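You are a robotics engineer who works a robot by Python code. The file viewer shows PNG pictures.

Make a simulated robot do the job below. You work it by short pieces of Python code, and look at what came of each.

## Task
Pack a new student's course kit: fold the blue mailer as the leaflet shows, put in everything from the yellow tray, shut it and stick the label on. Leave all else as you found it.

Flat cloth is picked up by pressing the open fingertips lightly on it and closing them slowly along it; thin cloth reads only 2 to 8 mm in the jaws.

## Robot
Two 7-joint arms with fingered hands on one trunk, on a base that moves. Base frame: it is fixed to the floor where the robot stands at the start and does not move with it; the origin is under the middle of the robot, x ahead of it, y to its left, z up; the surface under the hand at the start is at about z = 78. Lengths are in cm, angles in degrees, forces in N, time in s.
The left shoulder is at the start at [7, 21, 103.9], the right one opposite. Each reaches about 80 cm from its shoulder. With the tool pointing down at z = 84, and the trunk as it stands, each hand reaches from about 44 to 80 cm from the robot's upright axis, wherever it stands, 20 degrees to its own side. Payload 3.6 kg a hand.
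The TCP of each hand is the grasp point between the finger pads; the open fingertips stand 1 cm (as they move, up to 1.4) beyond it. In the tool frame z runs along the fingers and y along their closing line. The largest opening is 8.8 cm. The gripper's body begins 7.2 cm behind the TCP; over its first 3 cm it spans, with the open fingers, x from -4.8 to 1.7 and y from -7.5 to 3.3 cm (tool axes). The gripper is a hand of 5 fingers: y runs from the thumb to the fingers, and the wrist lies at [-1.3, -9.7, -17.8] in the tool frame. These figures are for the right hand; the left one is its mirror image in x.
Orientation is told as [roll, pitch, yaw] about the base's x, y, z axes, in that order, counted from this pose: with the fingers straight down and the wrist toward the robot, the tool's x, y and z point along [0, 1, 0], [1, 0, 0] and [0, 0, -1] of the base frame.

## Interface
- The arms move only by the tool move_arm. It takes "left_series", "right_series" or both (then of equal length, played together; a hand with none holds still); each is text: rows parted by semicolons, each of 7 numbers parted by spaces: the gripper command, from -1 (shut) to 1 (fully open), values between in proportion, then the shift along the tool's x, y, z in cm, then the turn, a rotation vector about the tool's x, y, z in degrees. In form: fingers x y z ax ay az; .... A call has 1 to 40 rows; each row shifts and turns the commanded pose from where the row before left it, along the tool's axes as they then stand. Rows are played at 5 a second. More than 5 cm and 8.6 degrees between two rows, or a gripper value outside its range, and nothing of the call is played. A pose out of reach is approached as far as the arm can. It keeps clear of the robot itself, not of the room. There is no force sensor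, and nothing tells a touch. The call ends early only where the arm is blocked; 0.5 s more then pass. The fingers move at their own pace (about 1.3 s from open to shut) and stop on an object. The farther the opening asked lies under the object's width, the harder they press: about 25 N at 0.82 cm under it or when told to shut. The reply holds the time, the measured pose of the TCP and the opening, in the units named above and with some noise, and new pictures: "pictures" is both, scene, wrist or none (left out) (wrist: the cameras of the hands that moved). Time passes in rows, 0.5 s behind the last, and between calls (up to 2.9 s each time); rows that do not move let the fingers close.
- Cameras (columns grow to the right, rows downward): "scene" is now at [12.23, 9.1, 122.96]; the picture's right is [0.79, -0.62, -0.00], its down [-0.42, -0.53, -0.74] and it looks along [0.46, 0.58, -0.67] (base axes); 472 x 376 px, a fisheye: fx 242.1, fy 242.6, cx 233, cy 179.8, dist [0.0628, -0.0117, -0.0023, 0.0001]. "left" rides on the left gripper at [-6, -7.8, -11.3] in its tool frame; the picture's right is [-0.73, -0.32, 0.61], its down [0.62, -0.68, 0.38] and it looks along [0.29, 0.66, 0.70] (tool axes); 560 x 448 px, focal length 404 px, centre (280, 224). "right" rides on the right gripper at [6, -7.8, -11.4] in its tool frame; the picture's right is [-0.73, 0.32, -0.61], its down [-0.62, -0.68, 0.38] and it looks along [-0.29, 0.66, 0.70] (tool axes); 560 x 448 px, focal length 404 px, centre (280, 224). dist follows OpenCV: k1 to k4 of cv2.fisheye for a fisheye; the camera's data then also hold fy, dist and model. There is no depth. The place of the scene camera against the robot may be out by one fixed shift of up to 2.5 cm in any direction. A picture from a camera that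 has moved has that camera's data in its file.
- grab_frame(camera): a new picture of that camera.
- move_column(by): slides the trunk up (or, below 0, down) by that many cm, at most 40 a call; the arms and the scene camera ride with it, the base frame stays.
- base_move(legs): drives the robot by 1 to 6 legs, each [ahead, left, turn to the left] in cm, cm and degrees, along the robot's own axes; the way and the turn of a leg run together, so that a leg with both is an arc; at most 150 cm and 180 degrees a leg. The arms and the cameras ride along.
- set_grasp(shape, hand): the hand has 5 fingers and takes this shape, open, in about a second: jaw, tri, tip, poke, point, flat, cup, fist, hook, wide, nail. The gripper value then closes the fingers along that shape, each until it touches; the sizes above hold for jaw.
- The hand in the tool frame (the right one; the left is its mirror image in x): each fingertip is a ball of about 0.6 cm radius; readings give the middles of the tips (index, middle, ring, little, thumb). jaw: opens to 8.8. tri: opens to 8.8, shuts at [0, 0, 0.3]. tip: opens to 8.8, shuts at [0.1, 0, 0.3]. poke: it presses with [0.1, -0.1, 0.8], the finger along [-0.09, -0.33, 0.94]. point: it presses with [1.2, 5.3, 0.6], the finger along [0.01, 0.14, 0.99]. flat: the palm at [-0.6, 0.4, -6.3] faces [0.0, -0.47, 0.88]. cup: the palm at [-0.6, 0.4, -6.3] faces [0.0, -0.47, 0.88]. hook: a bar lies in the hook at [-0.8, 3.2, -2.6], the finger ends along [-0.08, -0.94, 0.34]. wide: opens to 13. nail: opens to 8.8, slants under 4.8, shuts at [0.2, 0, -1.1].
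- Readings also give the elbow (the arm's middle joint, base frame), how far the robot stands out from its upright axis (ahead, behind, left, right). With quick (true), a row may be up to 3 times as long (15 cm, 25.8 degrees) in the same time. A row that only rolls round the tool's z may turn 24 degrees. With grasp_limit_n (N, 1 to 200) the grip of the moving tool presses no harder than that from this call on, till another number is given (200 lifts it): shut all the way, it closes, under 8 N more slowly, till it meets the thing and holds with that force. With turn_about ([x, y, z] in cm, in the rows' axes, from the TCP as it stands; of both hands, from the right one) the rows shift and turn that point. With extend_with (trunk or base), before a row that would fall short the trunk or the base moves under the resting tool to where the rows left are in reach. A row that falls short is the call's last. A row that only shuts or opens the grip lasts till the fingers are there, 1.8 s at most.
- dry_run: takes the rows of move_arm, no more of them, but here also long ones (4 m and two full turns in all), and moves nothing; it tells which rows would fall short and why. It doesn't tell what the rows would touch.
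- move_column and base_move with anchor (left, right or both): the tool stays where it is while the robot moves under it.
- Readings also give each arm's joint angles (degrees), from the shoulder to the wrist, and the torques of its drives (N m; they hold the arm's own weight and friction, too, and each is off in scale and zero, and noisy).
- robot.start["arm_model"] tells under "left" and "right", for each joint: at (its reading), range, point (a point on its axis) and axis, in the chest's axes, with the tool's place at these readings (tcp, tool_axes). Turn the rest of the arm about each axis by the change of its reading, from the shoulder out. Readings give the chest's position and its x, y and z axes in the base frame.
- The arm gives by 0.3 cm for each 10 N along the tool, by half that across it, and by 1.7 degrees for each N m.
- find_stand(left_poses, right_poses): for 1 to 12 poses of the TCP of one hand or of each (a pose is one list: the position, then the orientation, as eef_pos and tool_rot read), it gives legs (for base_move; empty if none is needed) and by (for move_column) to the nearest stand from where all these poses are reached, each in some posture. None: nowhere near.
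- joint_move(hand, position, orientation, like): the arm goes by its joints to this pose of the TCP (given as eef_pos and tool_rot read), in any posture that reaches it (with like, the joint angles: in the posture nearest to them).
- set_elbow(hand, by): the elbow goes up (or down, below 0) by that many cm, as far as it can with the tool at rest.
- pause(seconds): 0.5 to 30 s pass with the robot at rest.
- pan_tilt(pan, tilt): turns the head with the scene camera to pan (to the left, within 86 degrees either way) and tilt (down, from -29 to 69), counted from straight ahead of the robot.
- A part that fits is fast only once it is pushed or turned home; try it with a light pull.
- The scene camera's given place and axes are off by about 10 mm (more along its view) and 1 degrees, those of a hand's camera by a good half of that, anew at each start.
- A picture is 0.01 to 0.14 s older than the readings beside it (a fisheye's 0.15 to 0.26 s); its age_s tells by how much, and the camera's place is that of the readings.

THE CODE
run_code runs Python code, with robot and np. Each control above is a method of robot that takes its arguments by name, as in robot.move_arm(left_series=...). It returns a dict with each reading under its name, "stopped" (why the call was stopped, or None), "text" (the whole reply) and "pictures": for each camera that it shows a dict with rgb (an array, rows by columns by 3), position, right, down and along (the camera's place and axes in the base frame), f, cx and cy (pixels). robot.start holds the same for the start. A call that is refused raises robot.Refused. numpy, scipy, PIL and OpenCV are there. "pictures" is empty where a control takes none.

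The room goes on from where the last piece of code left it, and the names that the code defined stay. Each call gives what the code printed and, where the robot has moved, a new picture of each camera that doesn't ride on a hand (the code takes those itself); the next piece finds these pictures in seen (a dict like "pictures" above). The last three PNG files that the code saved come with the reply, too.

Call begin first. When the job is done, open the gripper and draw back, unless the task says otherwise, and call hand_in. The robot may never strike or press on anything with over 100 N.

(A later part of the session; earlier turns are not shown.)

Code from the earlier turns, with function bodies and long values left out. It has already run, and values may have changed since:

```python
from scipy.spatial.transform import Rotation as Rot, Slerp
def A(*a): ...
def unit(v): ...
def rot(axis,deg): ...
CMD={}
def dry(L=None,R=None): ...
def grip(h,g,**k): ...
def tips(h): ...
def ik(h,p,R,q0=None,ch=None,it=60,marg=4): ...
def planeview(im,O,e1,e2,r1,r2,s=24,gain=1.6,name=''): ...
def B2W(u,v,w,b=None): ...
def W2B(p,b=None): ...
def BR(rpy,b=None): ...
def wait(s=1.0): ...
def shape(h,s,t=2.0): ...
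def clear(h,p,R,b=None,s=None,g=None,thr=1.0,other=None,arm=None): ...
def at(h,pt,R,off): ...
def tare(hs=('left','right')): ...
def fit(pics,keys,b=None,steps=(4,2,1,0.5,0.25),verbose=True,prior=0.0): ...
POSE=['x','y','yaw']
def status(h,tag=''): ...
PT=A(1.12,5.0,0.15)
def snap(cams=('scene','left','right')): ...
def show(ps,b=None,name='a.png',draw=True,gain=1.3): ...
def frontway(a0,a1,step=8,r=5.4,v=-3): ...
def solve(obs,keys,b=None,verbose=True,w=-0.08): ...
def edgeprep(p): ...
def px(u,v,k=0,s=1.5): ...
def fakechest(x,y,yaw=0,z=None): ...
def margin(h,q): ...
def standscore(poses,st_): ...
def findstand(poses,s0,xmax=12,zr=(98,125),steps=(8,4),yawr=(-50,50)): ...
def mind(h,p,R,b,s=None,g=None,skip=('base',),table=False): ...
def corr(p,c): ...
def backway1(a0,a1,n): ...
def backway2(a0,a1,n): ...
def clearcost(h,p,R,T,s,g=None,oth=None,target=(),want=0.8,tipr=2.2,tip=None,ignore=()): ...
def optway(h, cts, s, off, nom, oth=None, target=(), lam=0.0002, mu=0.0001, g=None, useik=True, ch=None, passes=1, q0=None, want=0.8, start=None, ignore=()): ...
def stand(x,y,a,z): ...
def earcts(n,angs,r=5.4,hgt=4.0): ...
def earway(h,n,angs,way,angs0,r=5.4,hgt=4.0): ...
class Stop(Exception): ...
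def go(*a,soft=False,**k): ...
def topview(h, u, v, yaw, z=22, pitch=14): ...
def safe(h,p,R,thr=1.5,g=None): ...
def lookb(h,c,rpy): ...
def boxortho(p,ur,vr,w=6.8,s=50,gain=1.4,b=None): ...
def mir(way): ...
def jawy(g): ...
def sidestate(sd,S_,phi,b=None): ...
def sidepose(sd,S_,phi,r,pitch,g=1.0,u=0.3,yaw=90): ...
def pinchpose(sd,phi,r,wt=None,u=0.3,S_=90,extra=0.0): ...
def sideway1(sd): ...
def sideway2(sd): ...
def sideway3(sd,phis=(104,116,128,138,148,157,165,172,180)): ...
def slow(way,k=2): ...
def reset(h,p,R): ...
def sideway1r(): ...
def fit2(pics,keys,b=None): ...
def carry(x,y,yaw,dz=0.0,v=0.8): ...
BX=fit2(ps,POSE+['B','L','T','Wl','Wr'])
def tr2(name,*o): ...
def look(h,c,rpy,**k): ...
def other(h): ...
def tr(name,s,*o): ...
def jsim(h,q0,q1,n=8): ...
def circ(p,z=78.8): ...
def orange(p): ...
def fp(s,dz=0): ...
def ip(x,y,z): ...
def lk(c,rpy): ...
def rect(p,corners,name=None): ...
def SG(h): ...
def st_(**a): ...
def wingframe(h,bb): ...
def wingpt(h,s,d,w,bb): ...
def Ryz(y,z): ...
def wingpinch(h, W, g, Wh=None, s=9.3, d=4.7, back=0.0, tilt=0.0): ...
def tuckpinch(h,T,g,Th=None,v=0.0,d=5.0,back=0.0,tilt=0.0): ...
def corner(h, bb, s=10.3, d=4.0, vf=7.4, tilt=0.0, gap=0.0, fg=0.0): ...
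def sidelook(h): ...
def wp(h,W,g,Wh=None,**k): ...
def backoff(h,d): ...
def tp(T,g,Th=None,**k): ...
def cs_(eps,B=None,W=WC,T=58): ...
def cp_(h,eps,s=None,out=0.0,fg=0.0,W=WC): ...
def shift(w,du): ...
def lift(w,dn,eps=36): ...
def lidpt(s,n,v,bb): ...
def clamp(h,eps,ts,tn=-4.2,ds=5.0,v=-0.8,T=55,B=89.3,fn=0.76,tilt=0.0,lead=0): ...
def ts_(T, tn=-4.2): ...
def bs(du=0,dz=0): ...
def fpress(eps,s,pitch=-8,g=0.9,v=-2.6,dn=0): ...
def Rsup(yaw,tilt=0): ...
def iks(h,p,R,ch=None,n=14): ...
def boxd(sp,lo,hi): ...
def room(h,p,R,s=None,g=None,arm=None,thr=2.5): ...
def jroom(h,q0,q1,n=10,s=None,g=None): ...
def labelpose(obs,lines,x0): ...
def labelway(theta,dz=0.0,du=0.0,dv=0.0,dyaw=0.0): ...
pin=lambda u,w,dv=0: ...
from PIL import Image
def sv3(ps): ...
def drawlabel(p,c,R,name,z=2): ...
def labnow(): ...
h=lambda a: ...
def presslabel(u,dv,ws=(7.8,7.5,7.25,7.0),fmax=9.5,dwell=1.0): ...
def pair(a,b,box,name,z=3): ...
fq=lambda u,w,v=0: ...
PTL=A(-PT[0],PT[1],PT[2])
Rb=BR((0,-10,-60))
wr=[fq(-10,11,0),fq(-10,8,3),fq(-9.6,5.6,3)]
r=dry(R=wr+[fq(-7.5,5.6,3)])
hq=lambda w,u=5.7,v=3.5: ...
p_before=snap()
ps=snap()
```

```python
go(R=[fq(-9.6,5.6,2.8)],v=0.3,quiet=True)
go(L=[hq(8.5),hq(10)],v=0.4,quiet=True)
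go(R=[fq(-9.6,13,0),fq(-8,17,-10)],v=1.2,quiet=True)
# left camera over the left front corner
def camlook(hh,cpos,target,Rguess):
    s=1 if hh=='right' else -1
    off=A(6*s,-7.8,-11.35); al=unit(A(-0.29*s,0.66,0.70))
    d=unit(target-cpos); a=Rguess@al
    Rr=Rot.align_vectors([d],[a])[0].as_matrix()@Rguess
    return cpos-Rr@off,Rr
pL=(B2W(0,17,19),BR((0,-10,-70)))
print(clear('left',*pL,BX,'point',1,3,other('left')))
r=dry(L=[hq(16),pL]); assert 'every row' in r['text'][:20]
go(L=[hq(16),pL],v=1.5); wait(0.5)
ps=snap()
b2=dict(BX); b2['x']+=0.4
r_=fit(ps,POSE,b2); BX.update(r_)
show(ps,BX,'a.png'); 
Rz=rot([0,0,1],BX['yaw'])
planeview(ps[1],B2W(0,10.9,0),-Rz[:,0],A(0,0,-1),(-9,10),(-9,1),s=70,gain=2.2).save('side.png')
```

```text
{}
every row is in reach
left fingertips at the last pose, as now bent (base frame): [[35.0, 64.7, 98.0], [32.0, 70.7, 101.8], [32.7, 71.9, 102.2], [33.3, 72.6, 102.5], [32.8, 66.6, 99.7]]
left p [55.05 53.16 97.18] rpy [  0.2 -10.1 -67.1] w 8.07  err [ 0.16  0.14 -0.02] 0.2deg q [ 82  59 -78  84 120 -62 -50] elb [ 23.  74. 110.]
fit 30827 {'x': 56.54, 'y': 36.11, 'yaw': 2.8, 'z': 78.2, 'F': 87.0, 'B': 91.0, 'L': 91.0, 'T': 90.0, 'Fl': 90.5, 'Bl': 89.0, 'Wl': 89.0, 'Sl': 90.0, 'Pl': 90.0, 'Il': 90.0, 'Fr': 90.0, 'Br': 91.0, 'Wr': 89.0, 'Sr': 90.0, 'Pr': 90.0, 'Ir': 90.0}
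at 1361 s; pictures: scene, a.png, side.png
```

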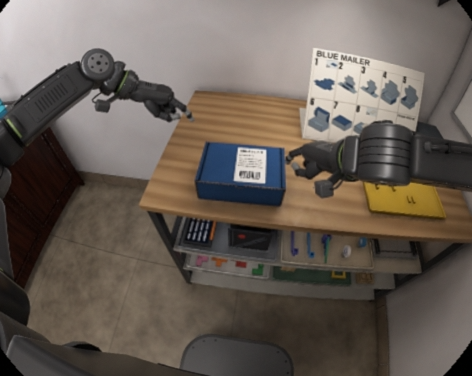

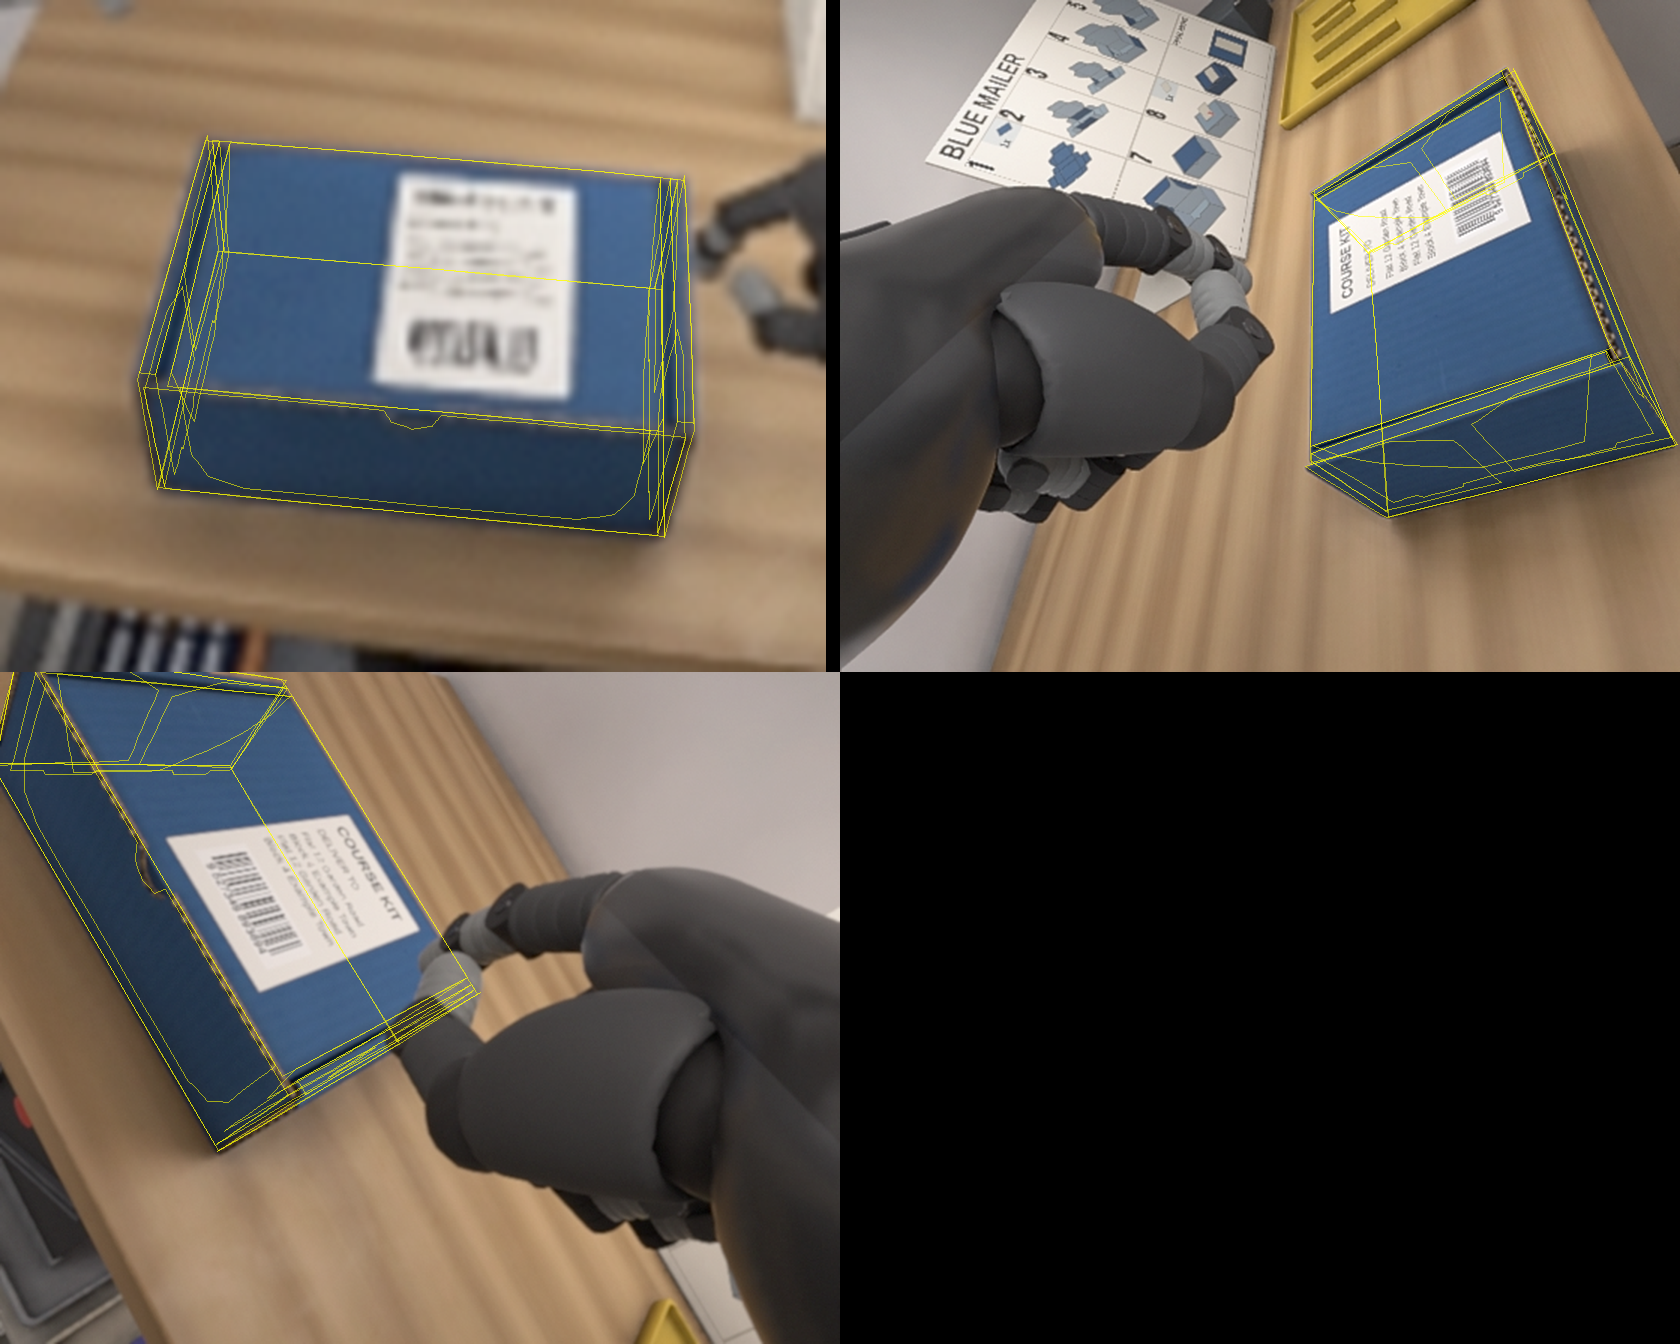

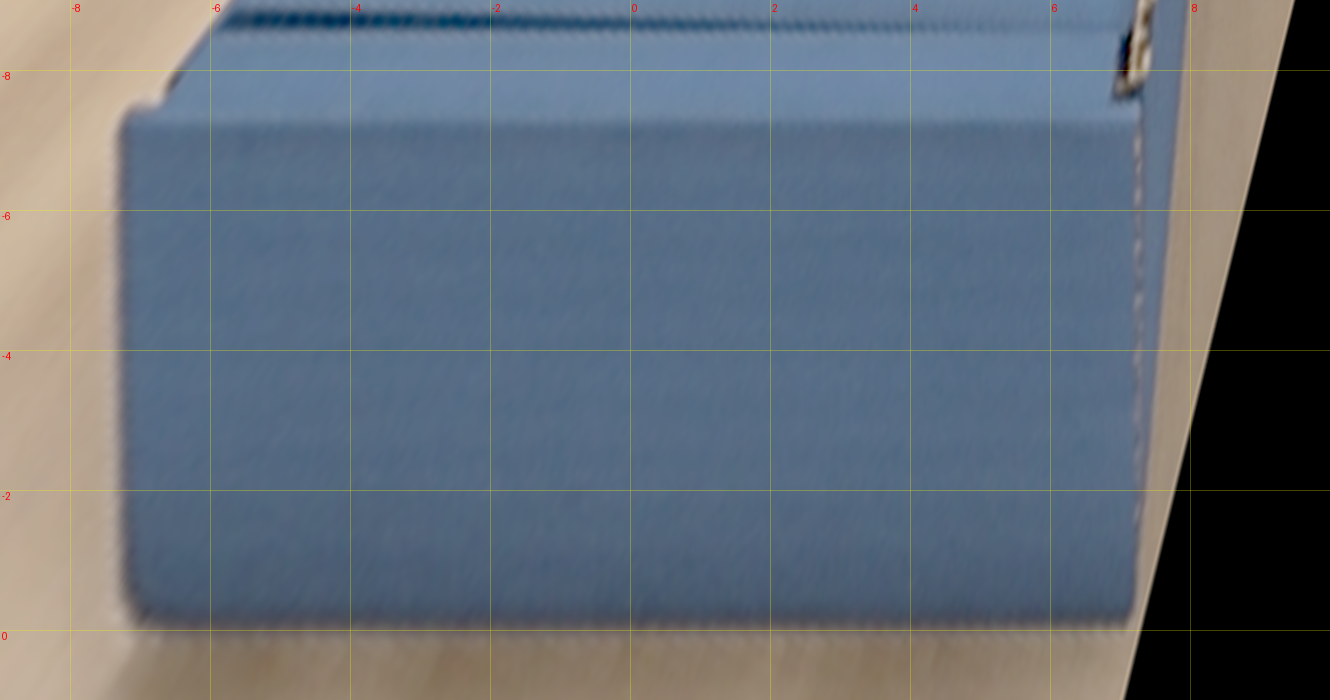

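```python
a=boxortho(ps[1],(-9,9),(-12.5,12.5),w=7.2,s=32,gain=1.2); b=boxortho(ps[2],(-9,9),(-12.5,12.5),w=7.2,s=32,gain=1.2)
o=Image.new('RGB',(a.width*2,a.height)); o.paste(a,(0,0)); o.paste(b,(a.width,0)); o.save('top.png')
im=Image.fromarray(ps[1]['rgb']).crop((170,0,310,110)).resize((980,770),Image.LANCZOS).rotate(-70,expand=True,resample=Image.BICUBIC); im.save('leaf.png')
Image.fromarray(ps[1]['rgb']).resize((1120,896),Image.LANCZOS).save('left.png')
```

```text
at 1361 s; pictures: top.png, leaf.png, left.png
```

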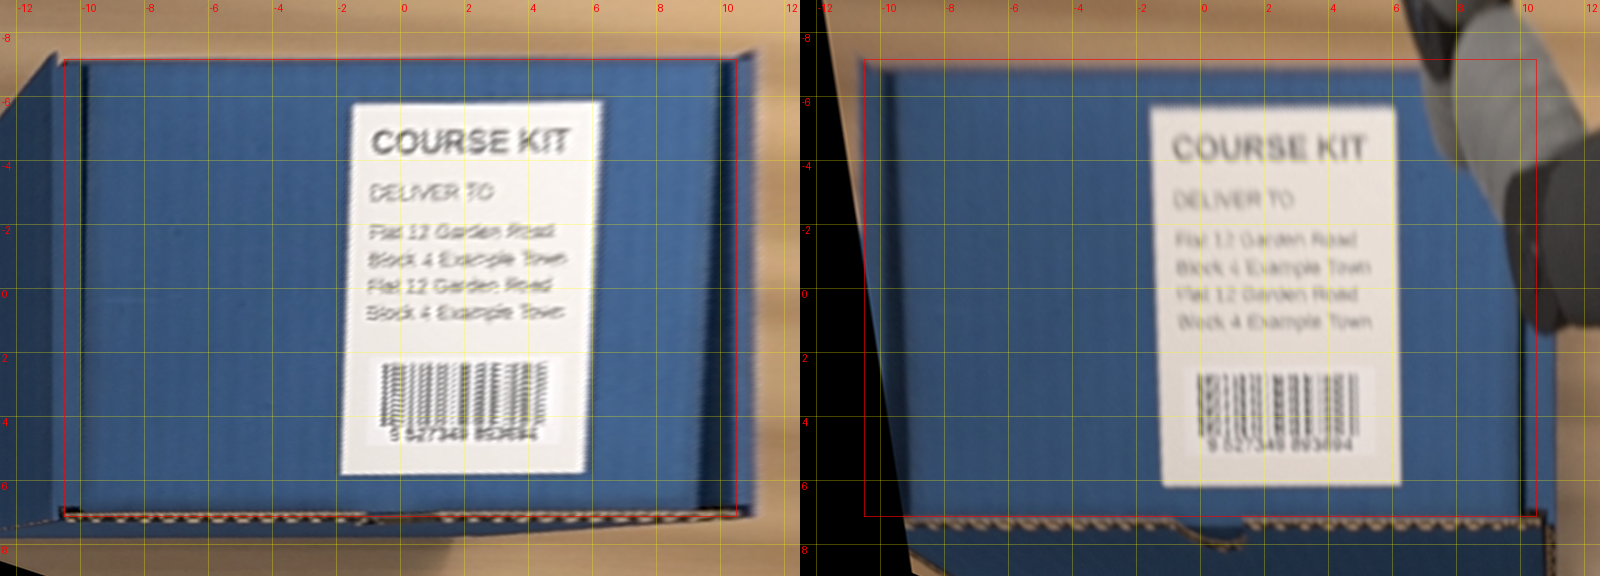

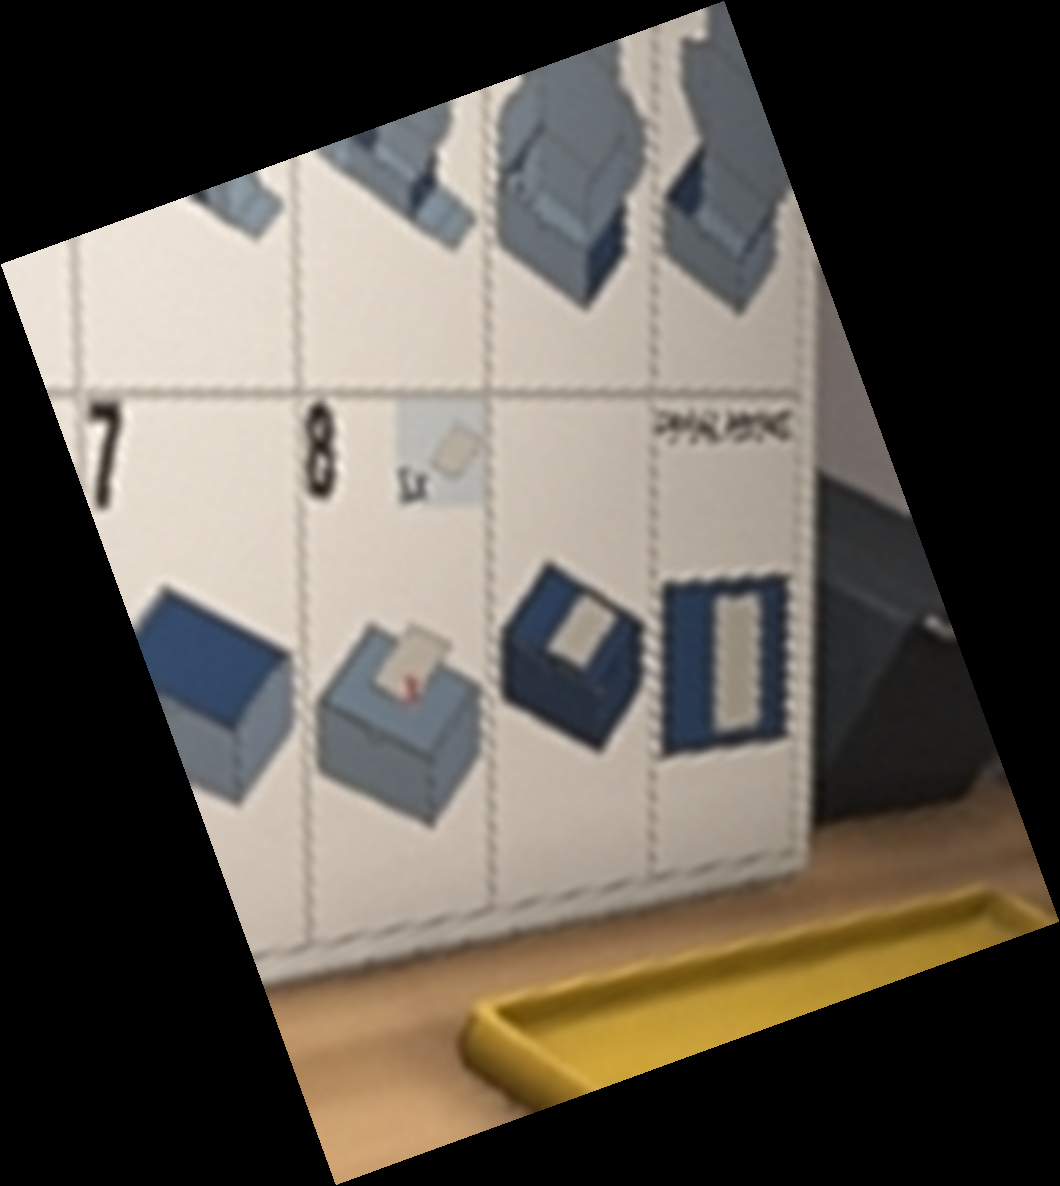

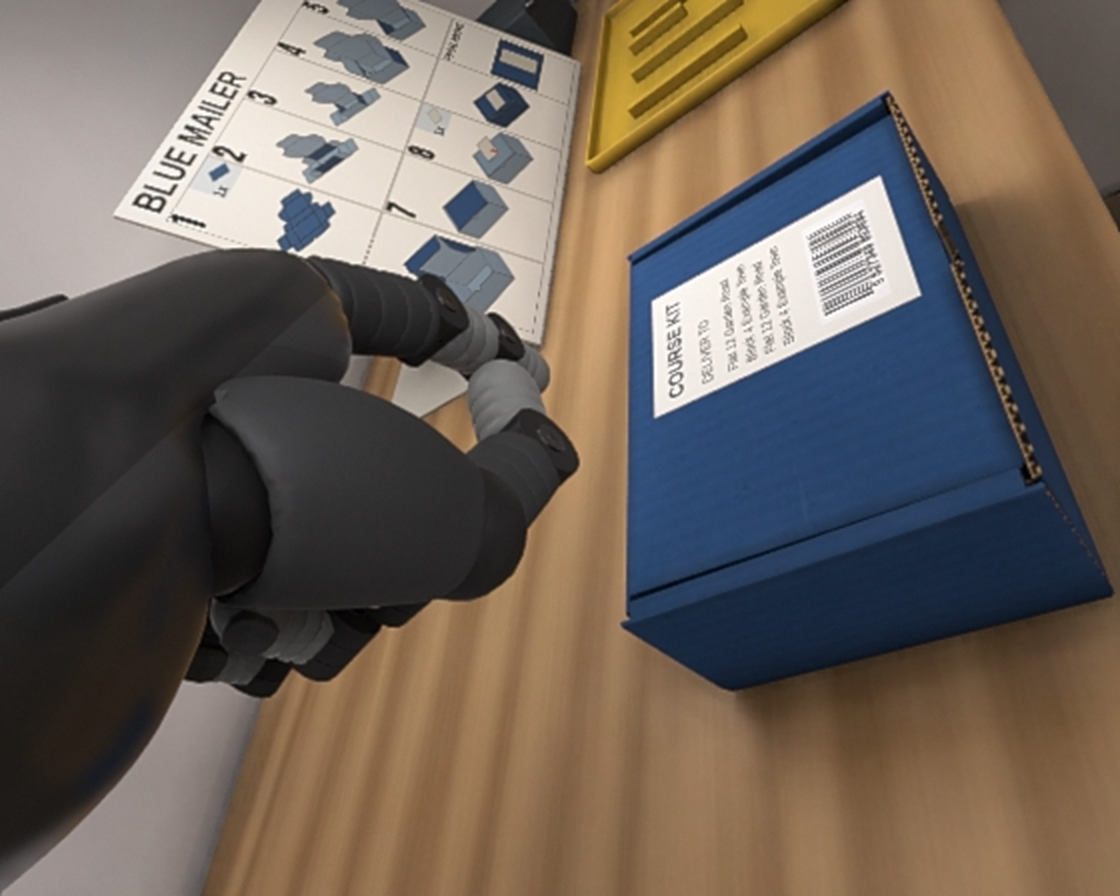

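```python
wl=[(A(52,57,106),CMD['left'][1])]; wr=[(A(47,2,104),CMD['right'][1])]
r=dry(L=wl); assert 'every row' in r['text'][:20]
r=dry(R=wr); assert 'every row' in r['text'][:20]
go(L=wl,v=1.5); go(R=wr,v=1.5)
shape('left','jaw',0.5); shape('right','jaw',0.5)
grip('left',1); grip('right',1)
p1=snap()
wait(25)
p2=snap()
status('left'); status('right')
pair(p1[1],p2[1],(200,0,560,448),'l.png',2)
im=Image.fromarray(p2[0]['rgb']); im.resize((im.width*3,im.height*3),Image.LANCZOS).save('scene.png')
st0=robot.start['pictures']['scene']['rgb']; im=Image.fromarray(st0); im.resize((im.width*3,im.height*3),Image.LANCZOS).save('start.png')
```

```text
every row is in reach
left fingertips at the last pose, as now bent (base frame): [[30.9, 67.4, 106.8], [27.9, 73.4, 110.6], [28.6, 74.6, 111.0], [29.2, 75.3, 111.3], [28.7, 69.3, 108.5]]
every row is in reach
right fingertips at the last pose, as now bent (base frame): [[45.8, 23.6, 104.3], [43.3, 17.6, 108.6], [44.1, 16.6, 109.1], [44.8, 15.9, 109.4], [43.7, 21.7, 106.4]]
left p [ 52.16  56.92 106.08] rpy [  0.2 -10.2 -67.1] w 8.07  err [ 0.16 -0.08  0.08] 0.3deg q [ 90  64 -72  84 122 -74 -46] elb [ 21.  76. 113.]
right p [ 47.05   2.24 103.91] rpy [-0.1 -4.9 28.9] w 8.06  err [ 0.05  0.24 -0.09] 0.1deg q [112  76 -99 118  90 -58  15] elb [ 14. -21. 116.]
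left p [ 52.16  56.86 106.09] rpy [  0.2 -10.  -67. ] w 8.21  err [ 0.16 -0.14  0.09] 0.2deg q [ 90  64 -72  84 122 -74 -46] elb [ 21.  76. 113.]
right p [ 47.04   2.25 103.91] rpy [-0.1 -4.9 28.9] w 8.0  err [ 0.04  0.25 -0.09] 0.1deg q [112  76 -99 118  90 -58  16] elb [ 14. -21. 116.]
 left p [ 52.16  56.86 106.08] err [ 0.16 -0.14  0.08] F [-1.3  1.6 -1.8] idx [-0.53  4.9   0.25] th [-0.03 -4.99  0.07]
 right p [ 47.04   2.25 103.91] err [ 0.04  0.25 -0.09] F [-15.2  -9.8   7.7] idx [0.57 4.9  0.23] th [-0.01 -5.    0.  ]
at 1395 s; pictures: scene, l.png, scene.png, start.png
```

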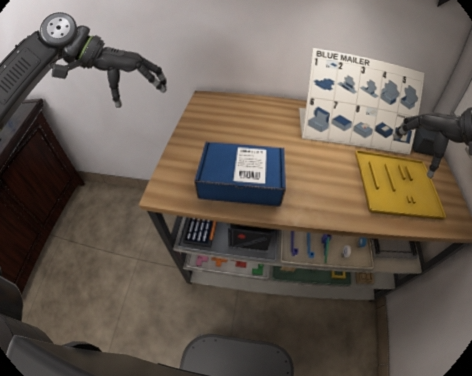

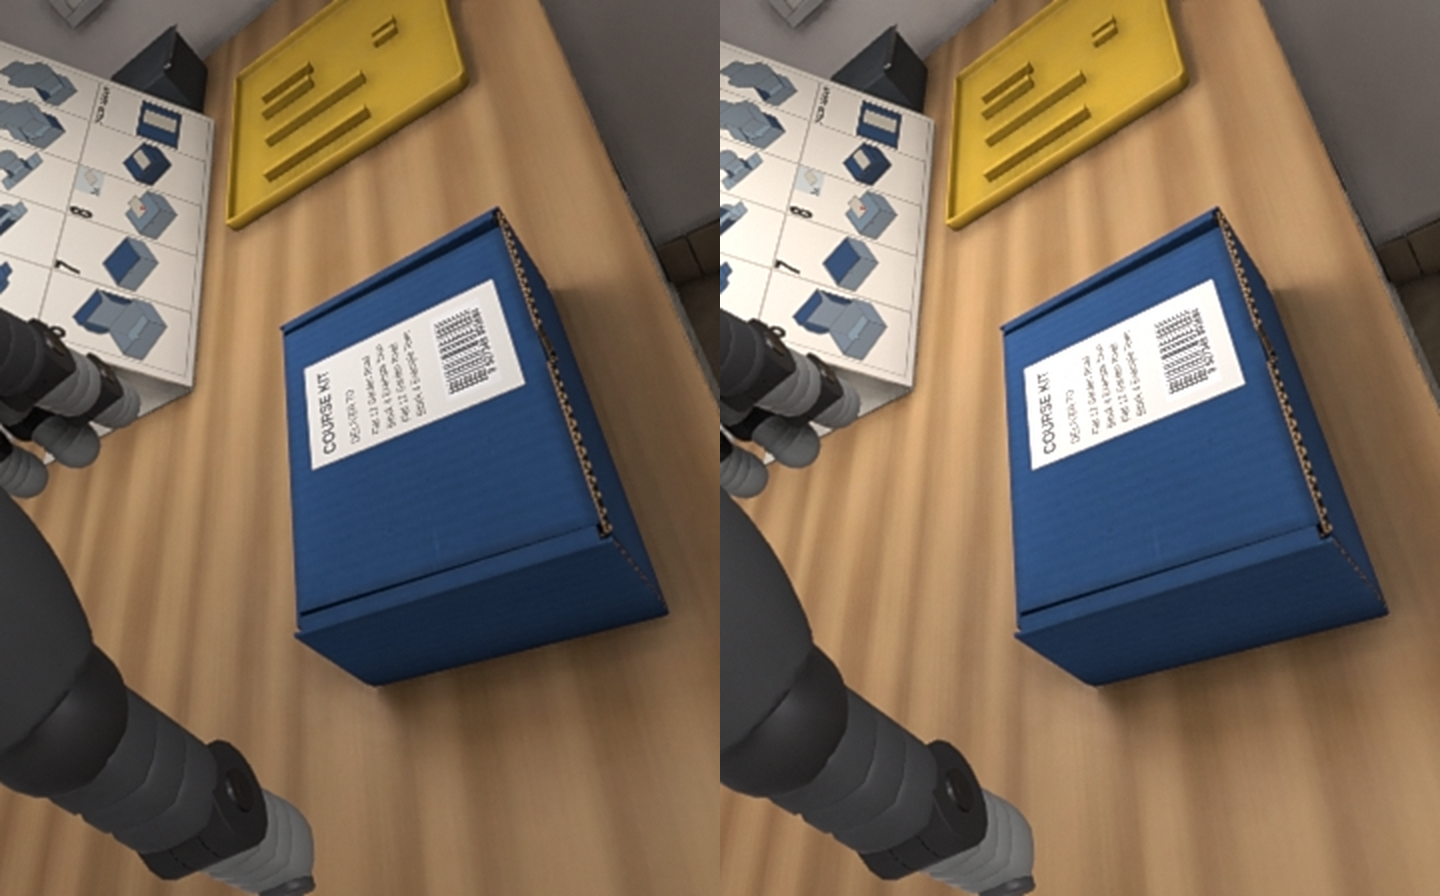

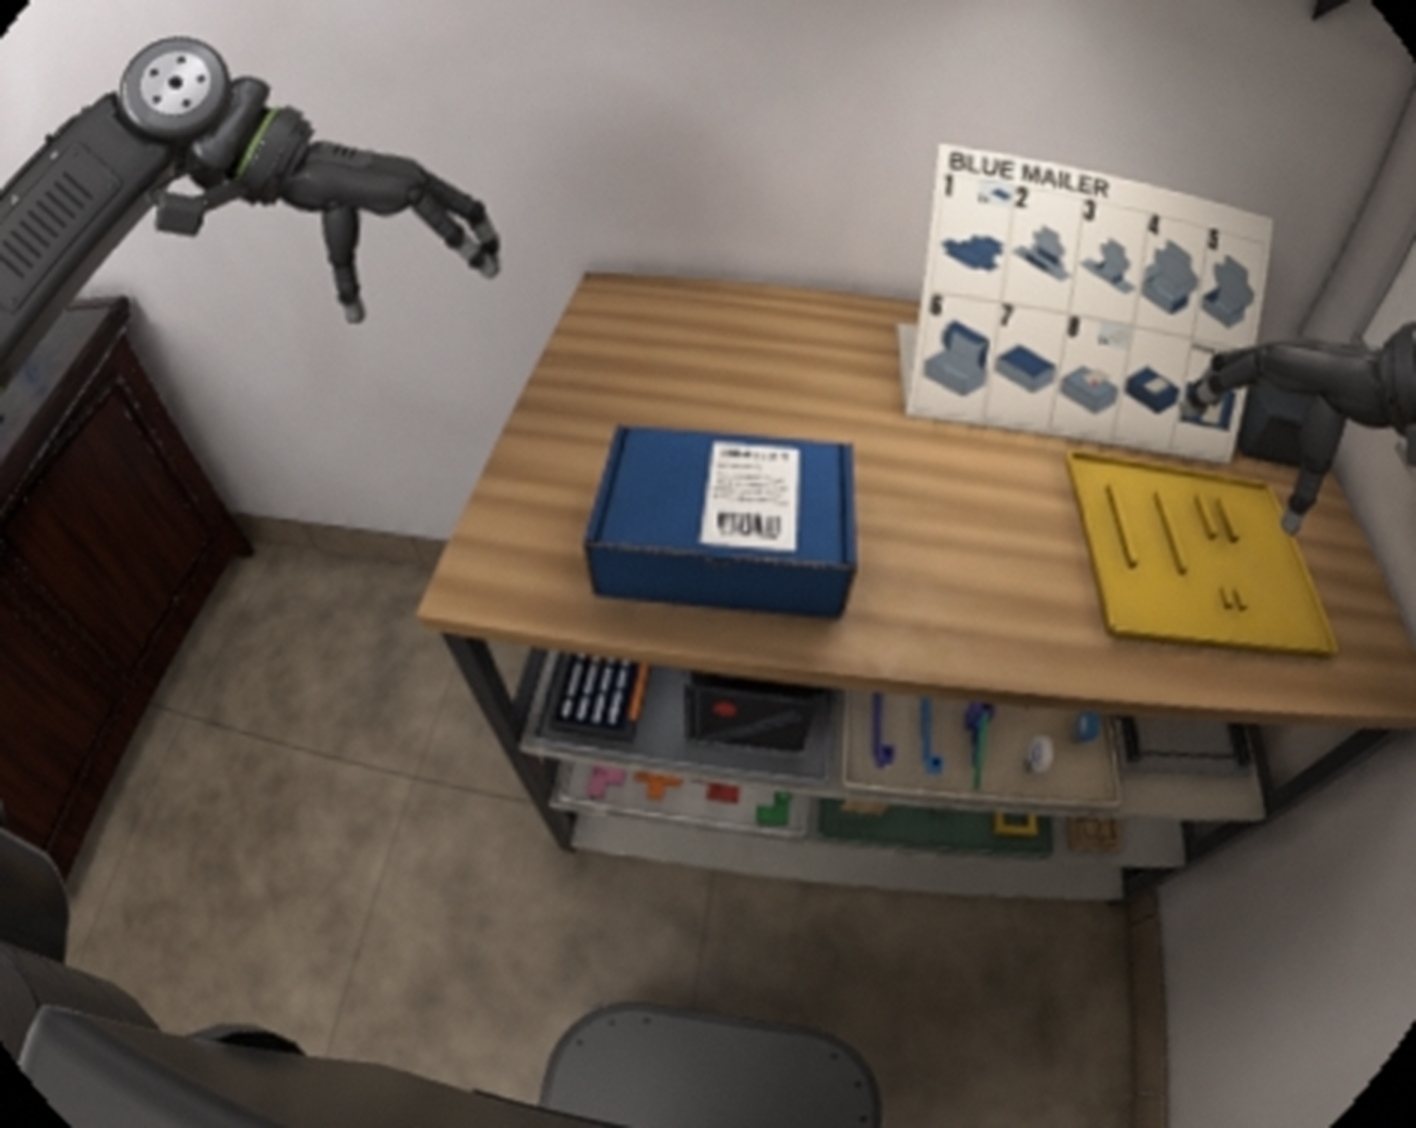

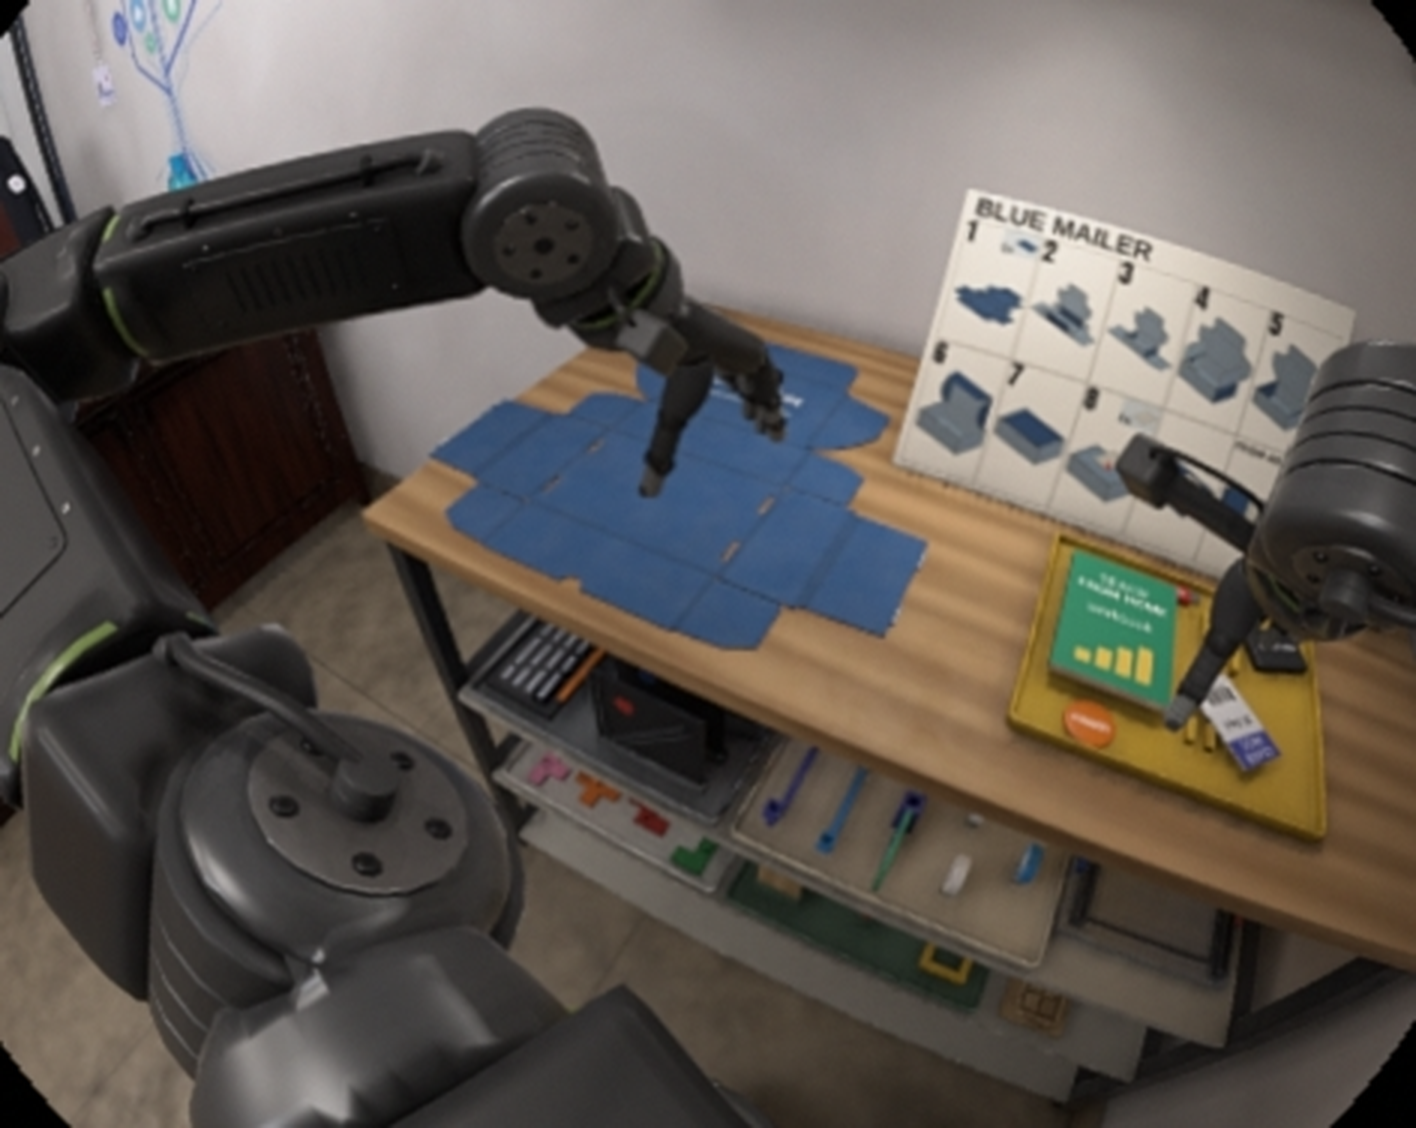

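Request:
hand_in()

```text
Handed in.
```

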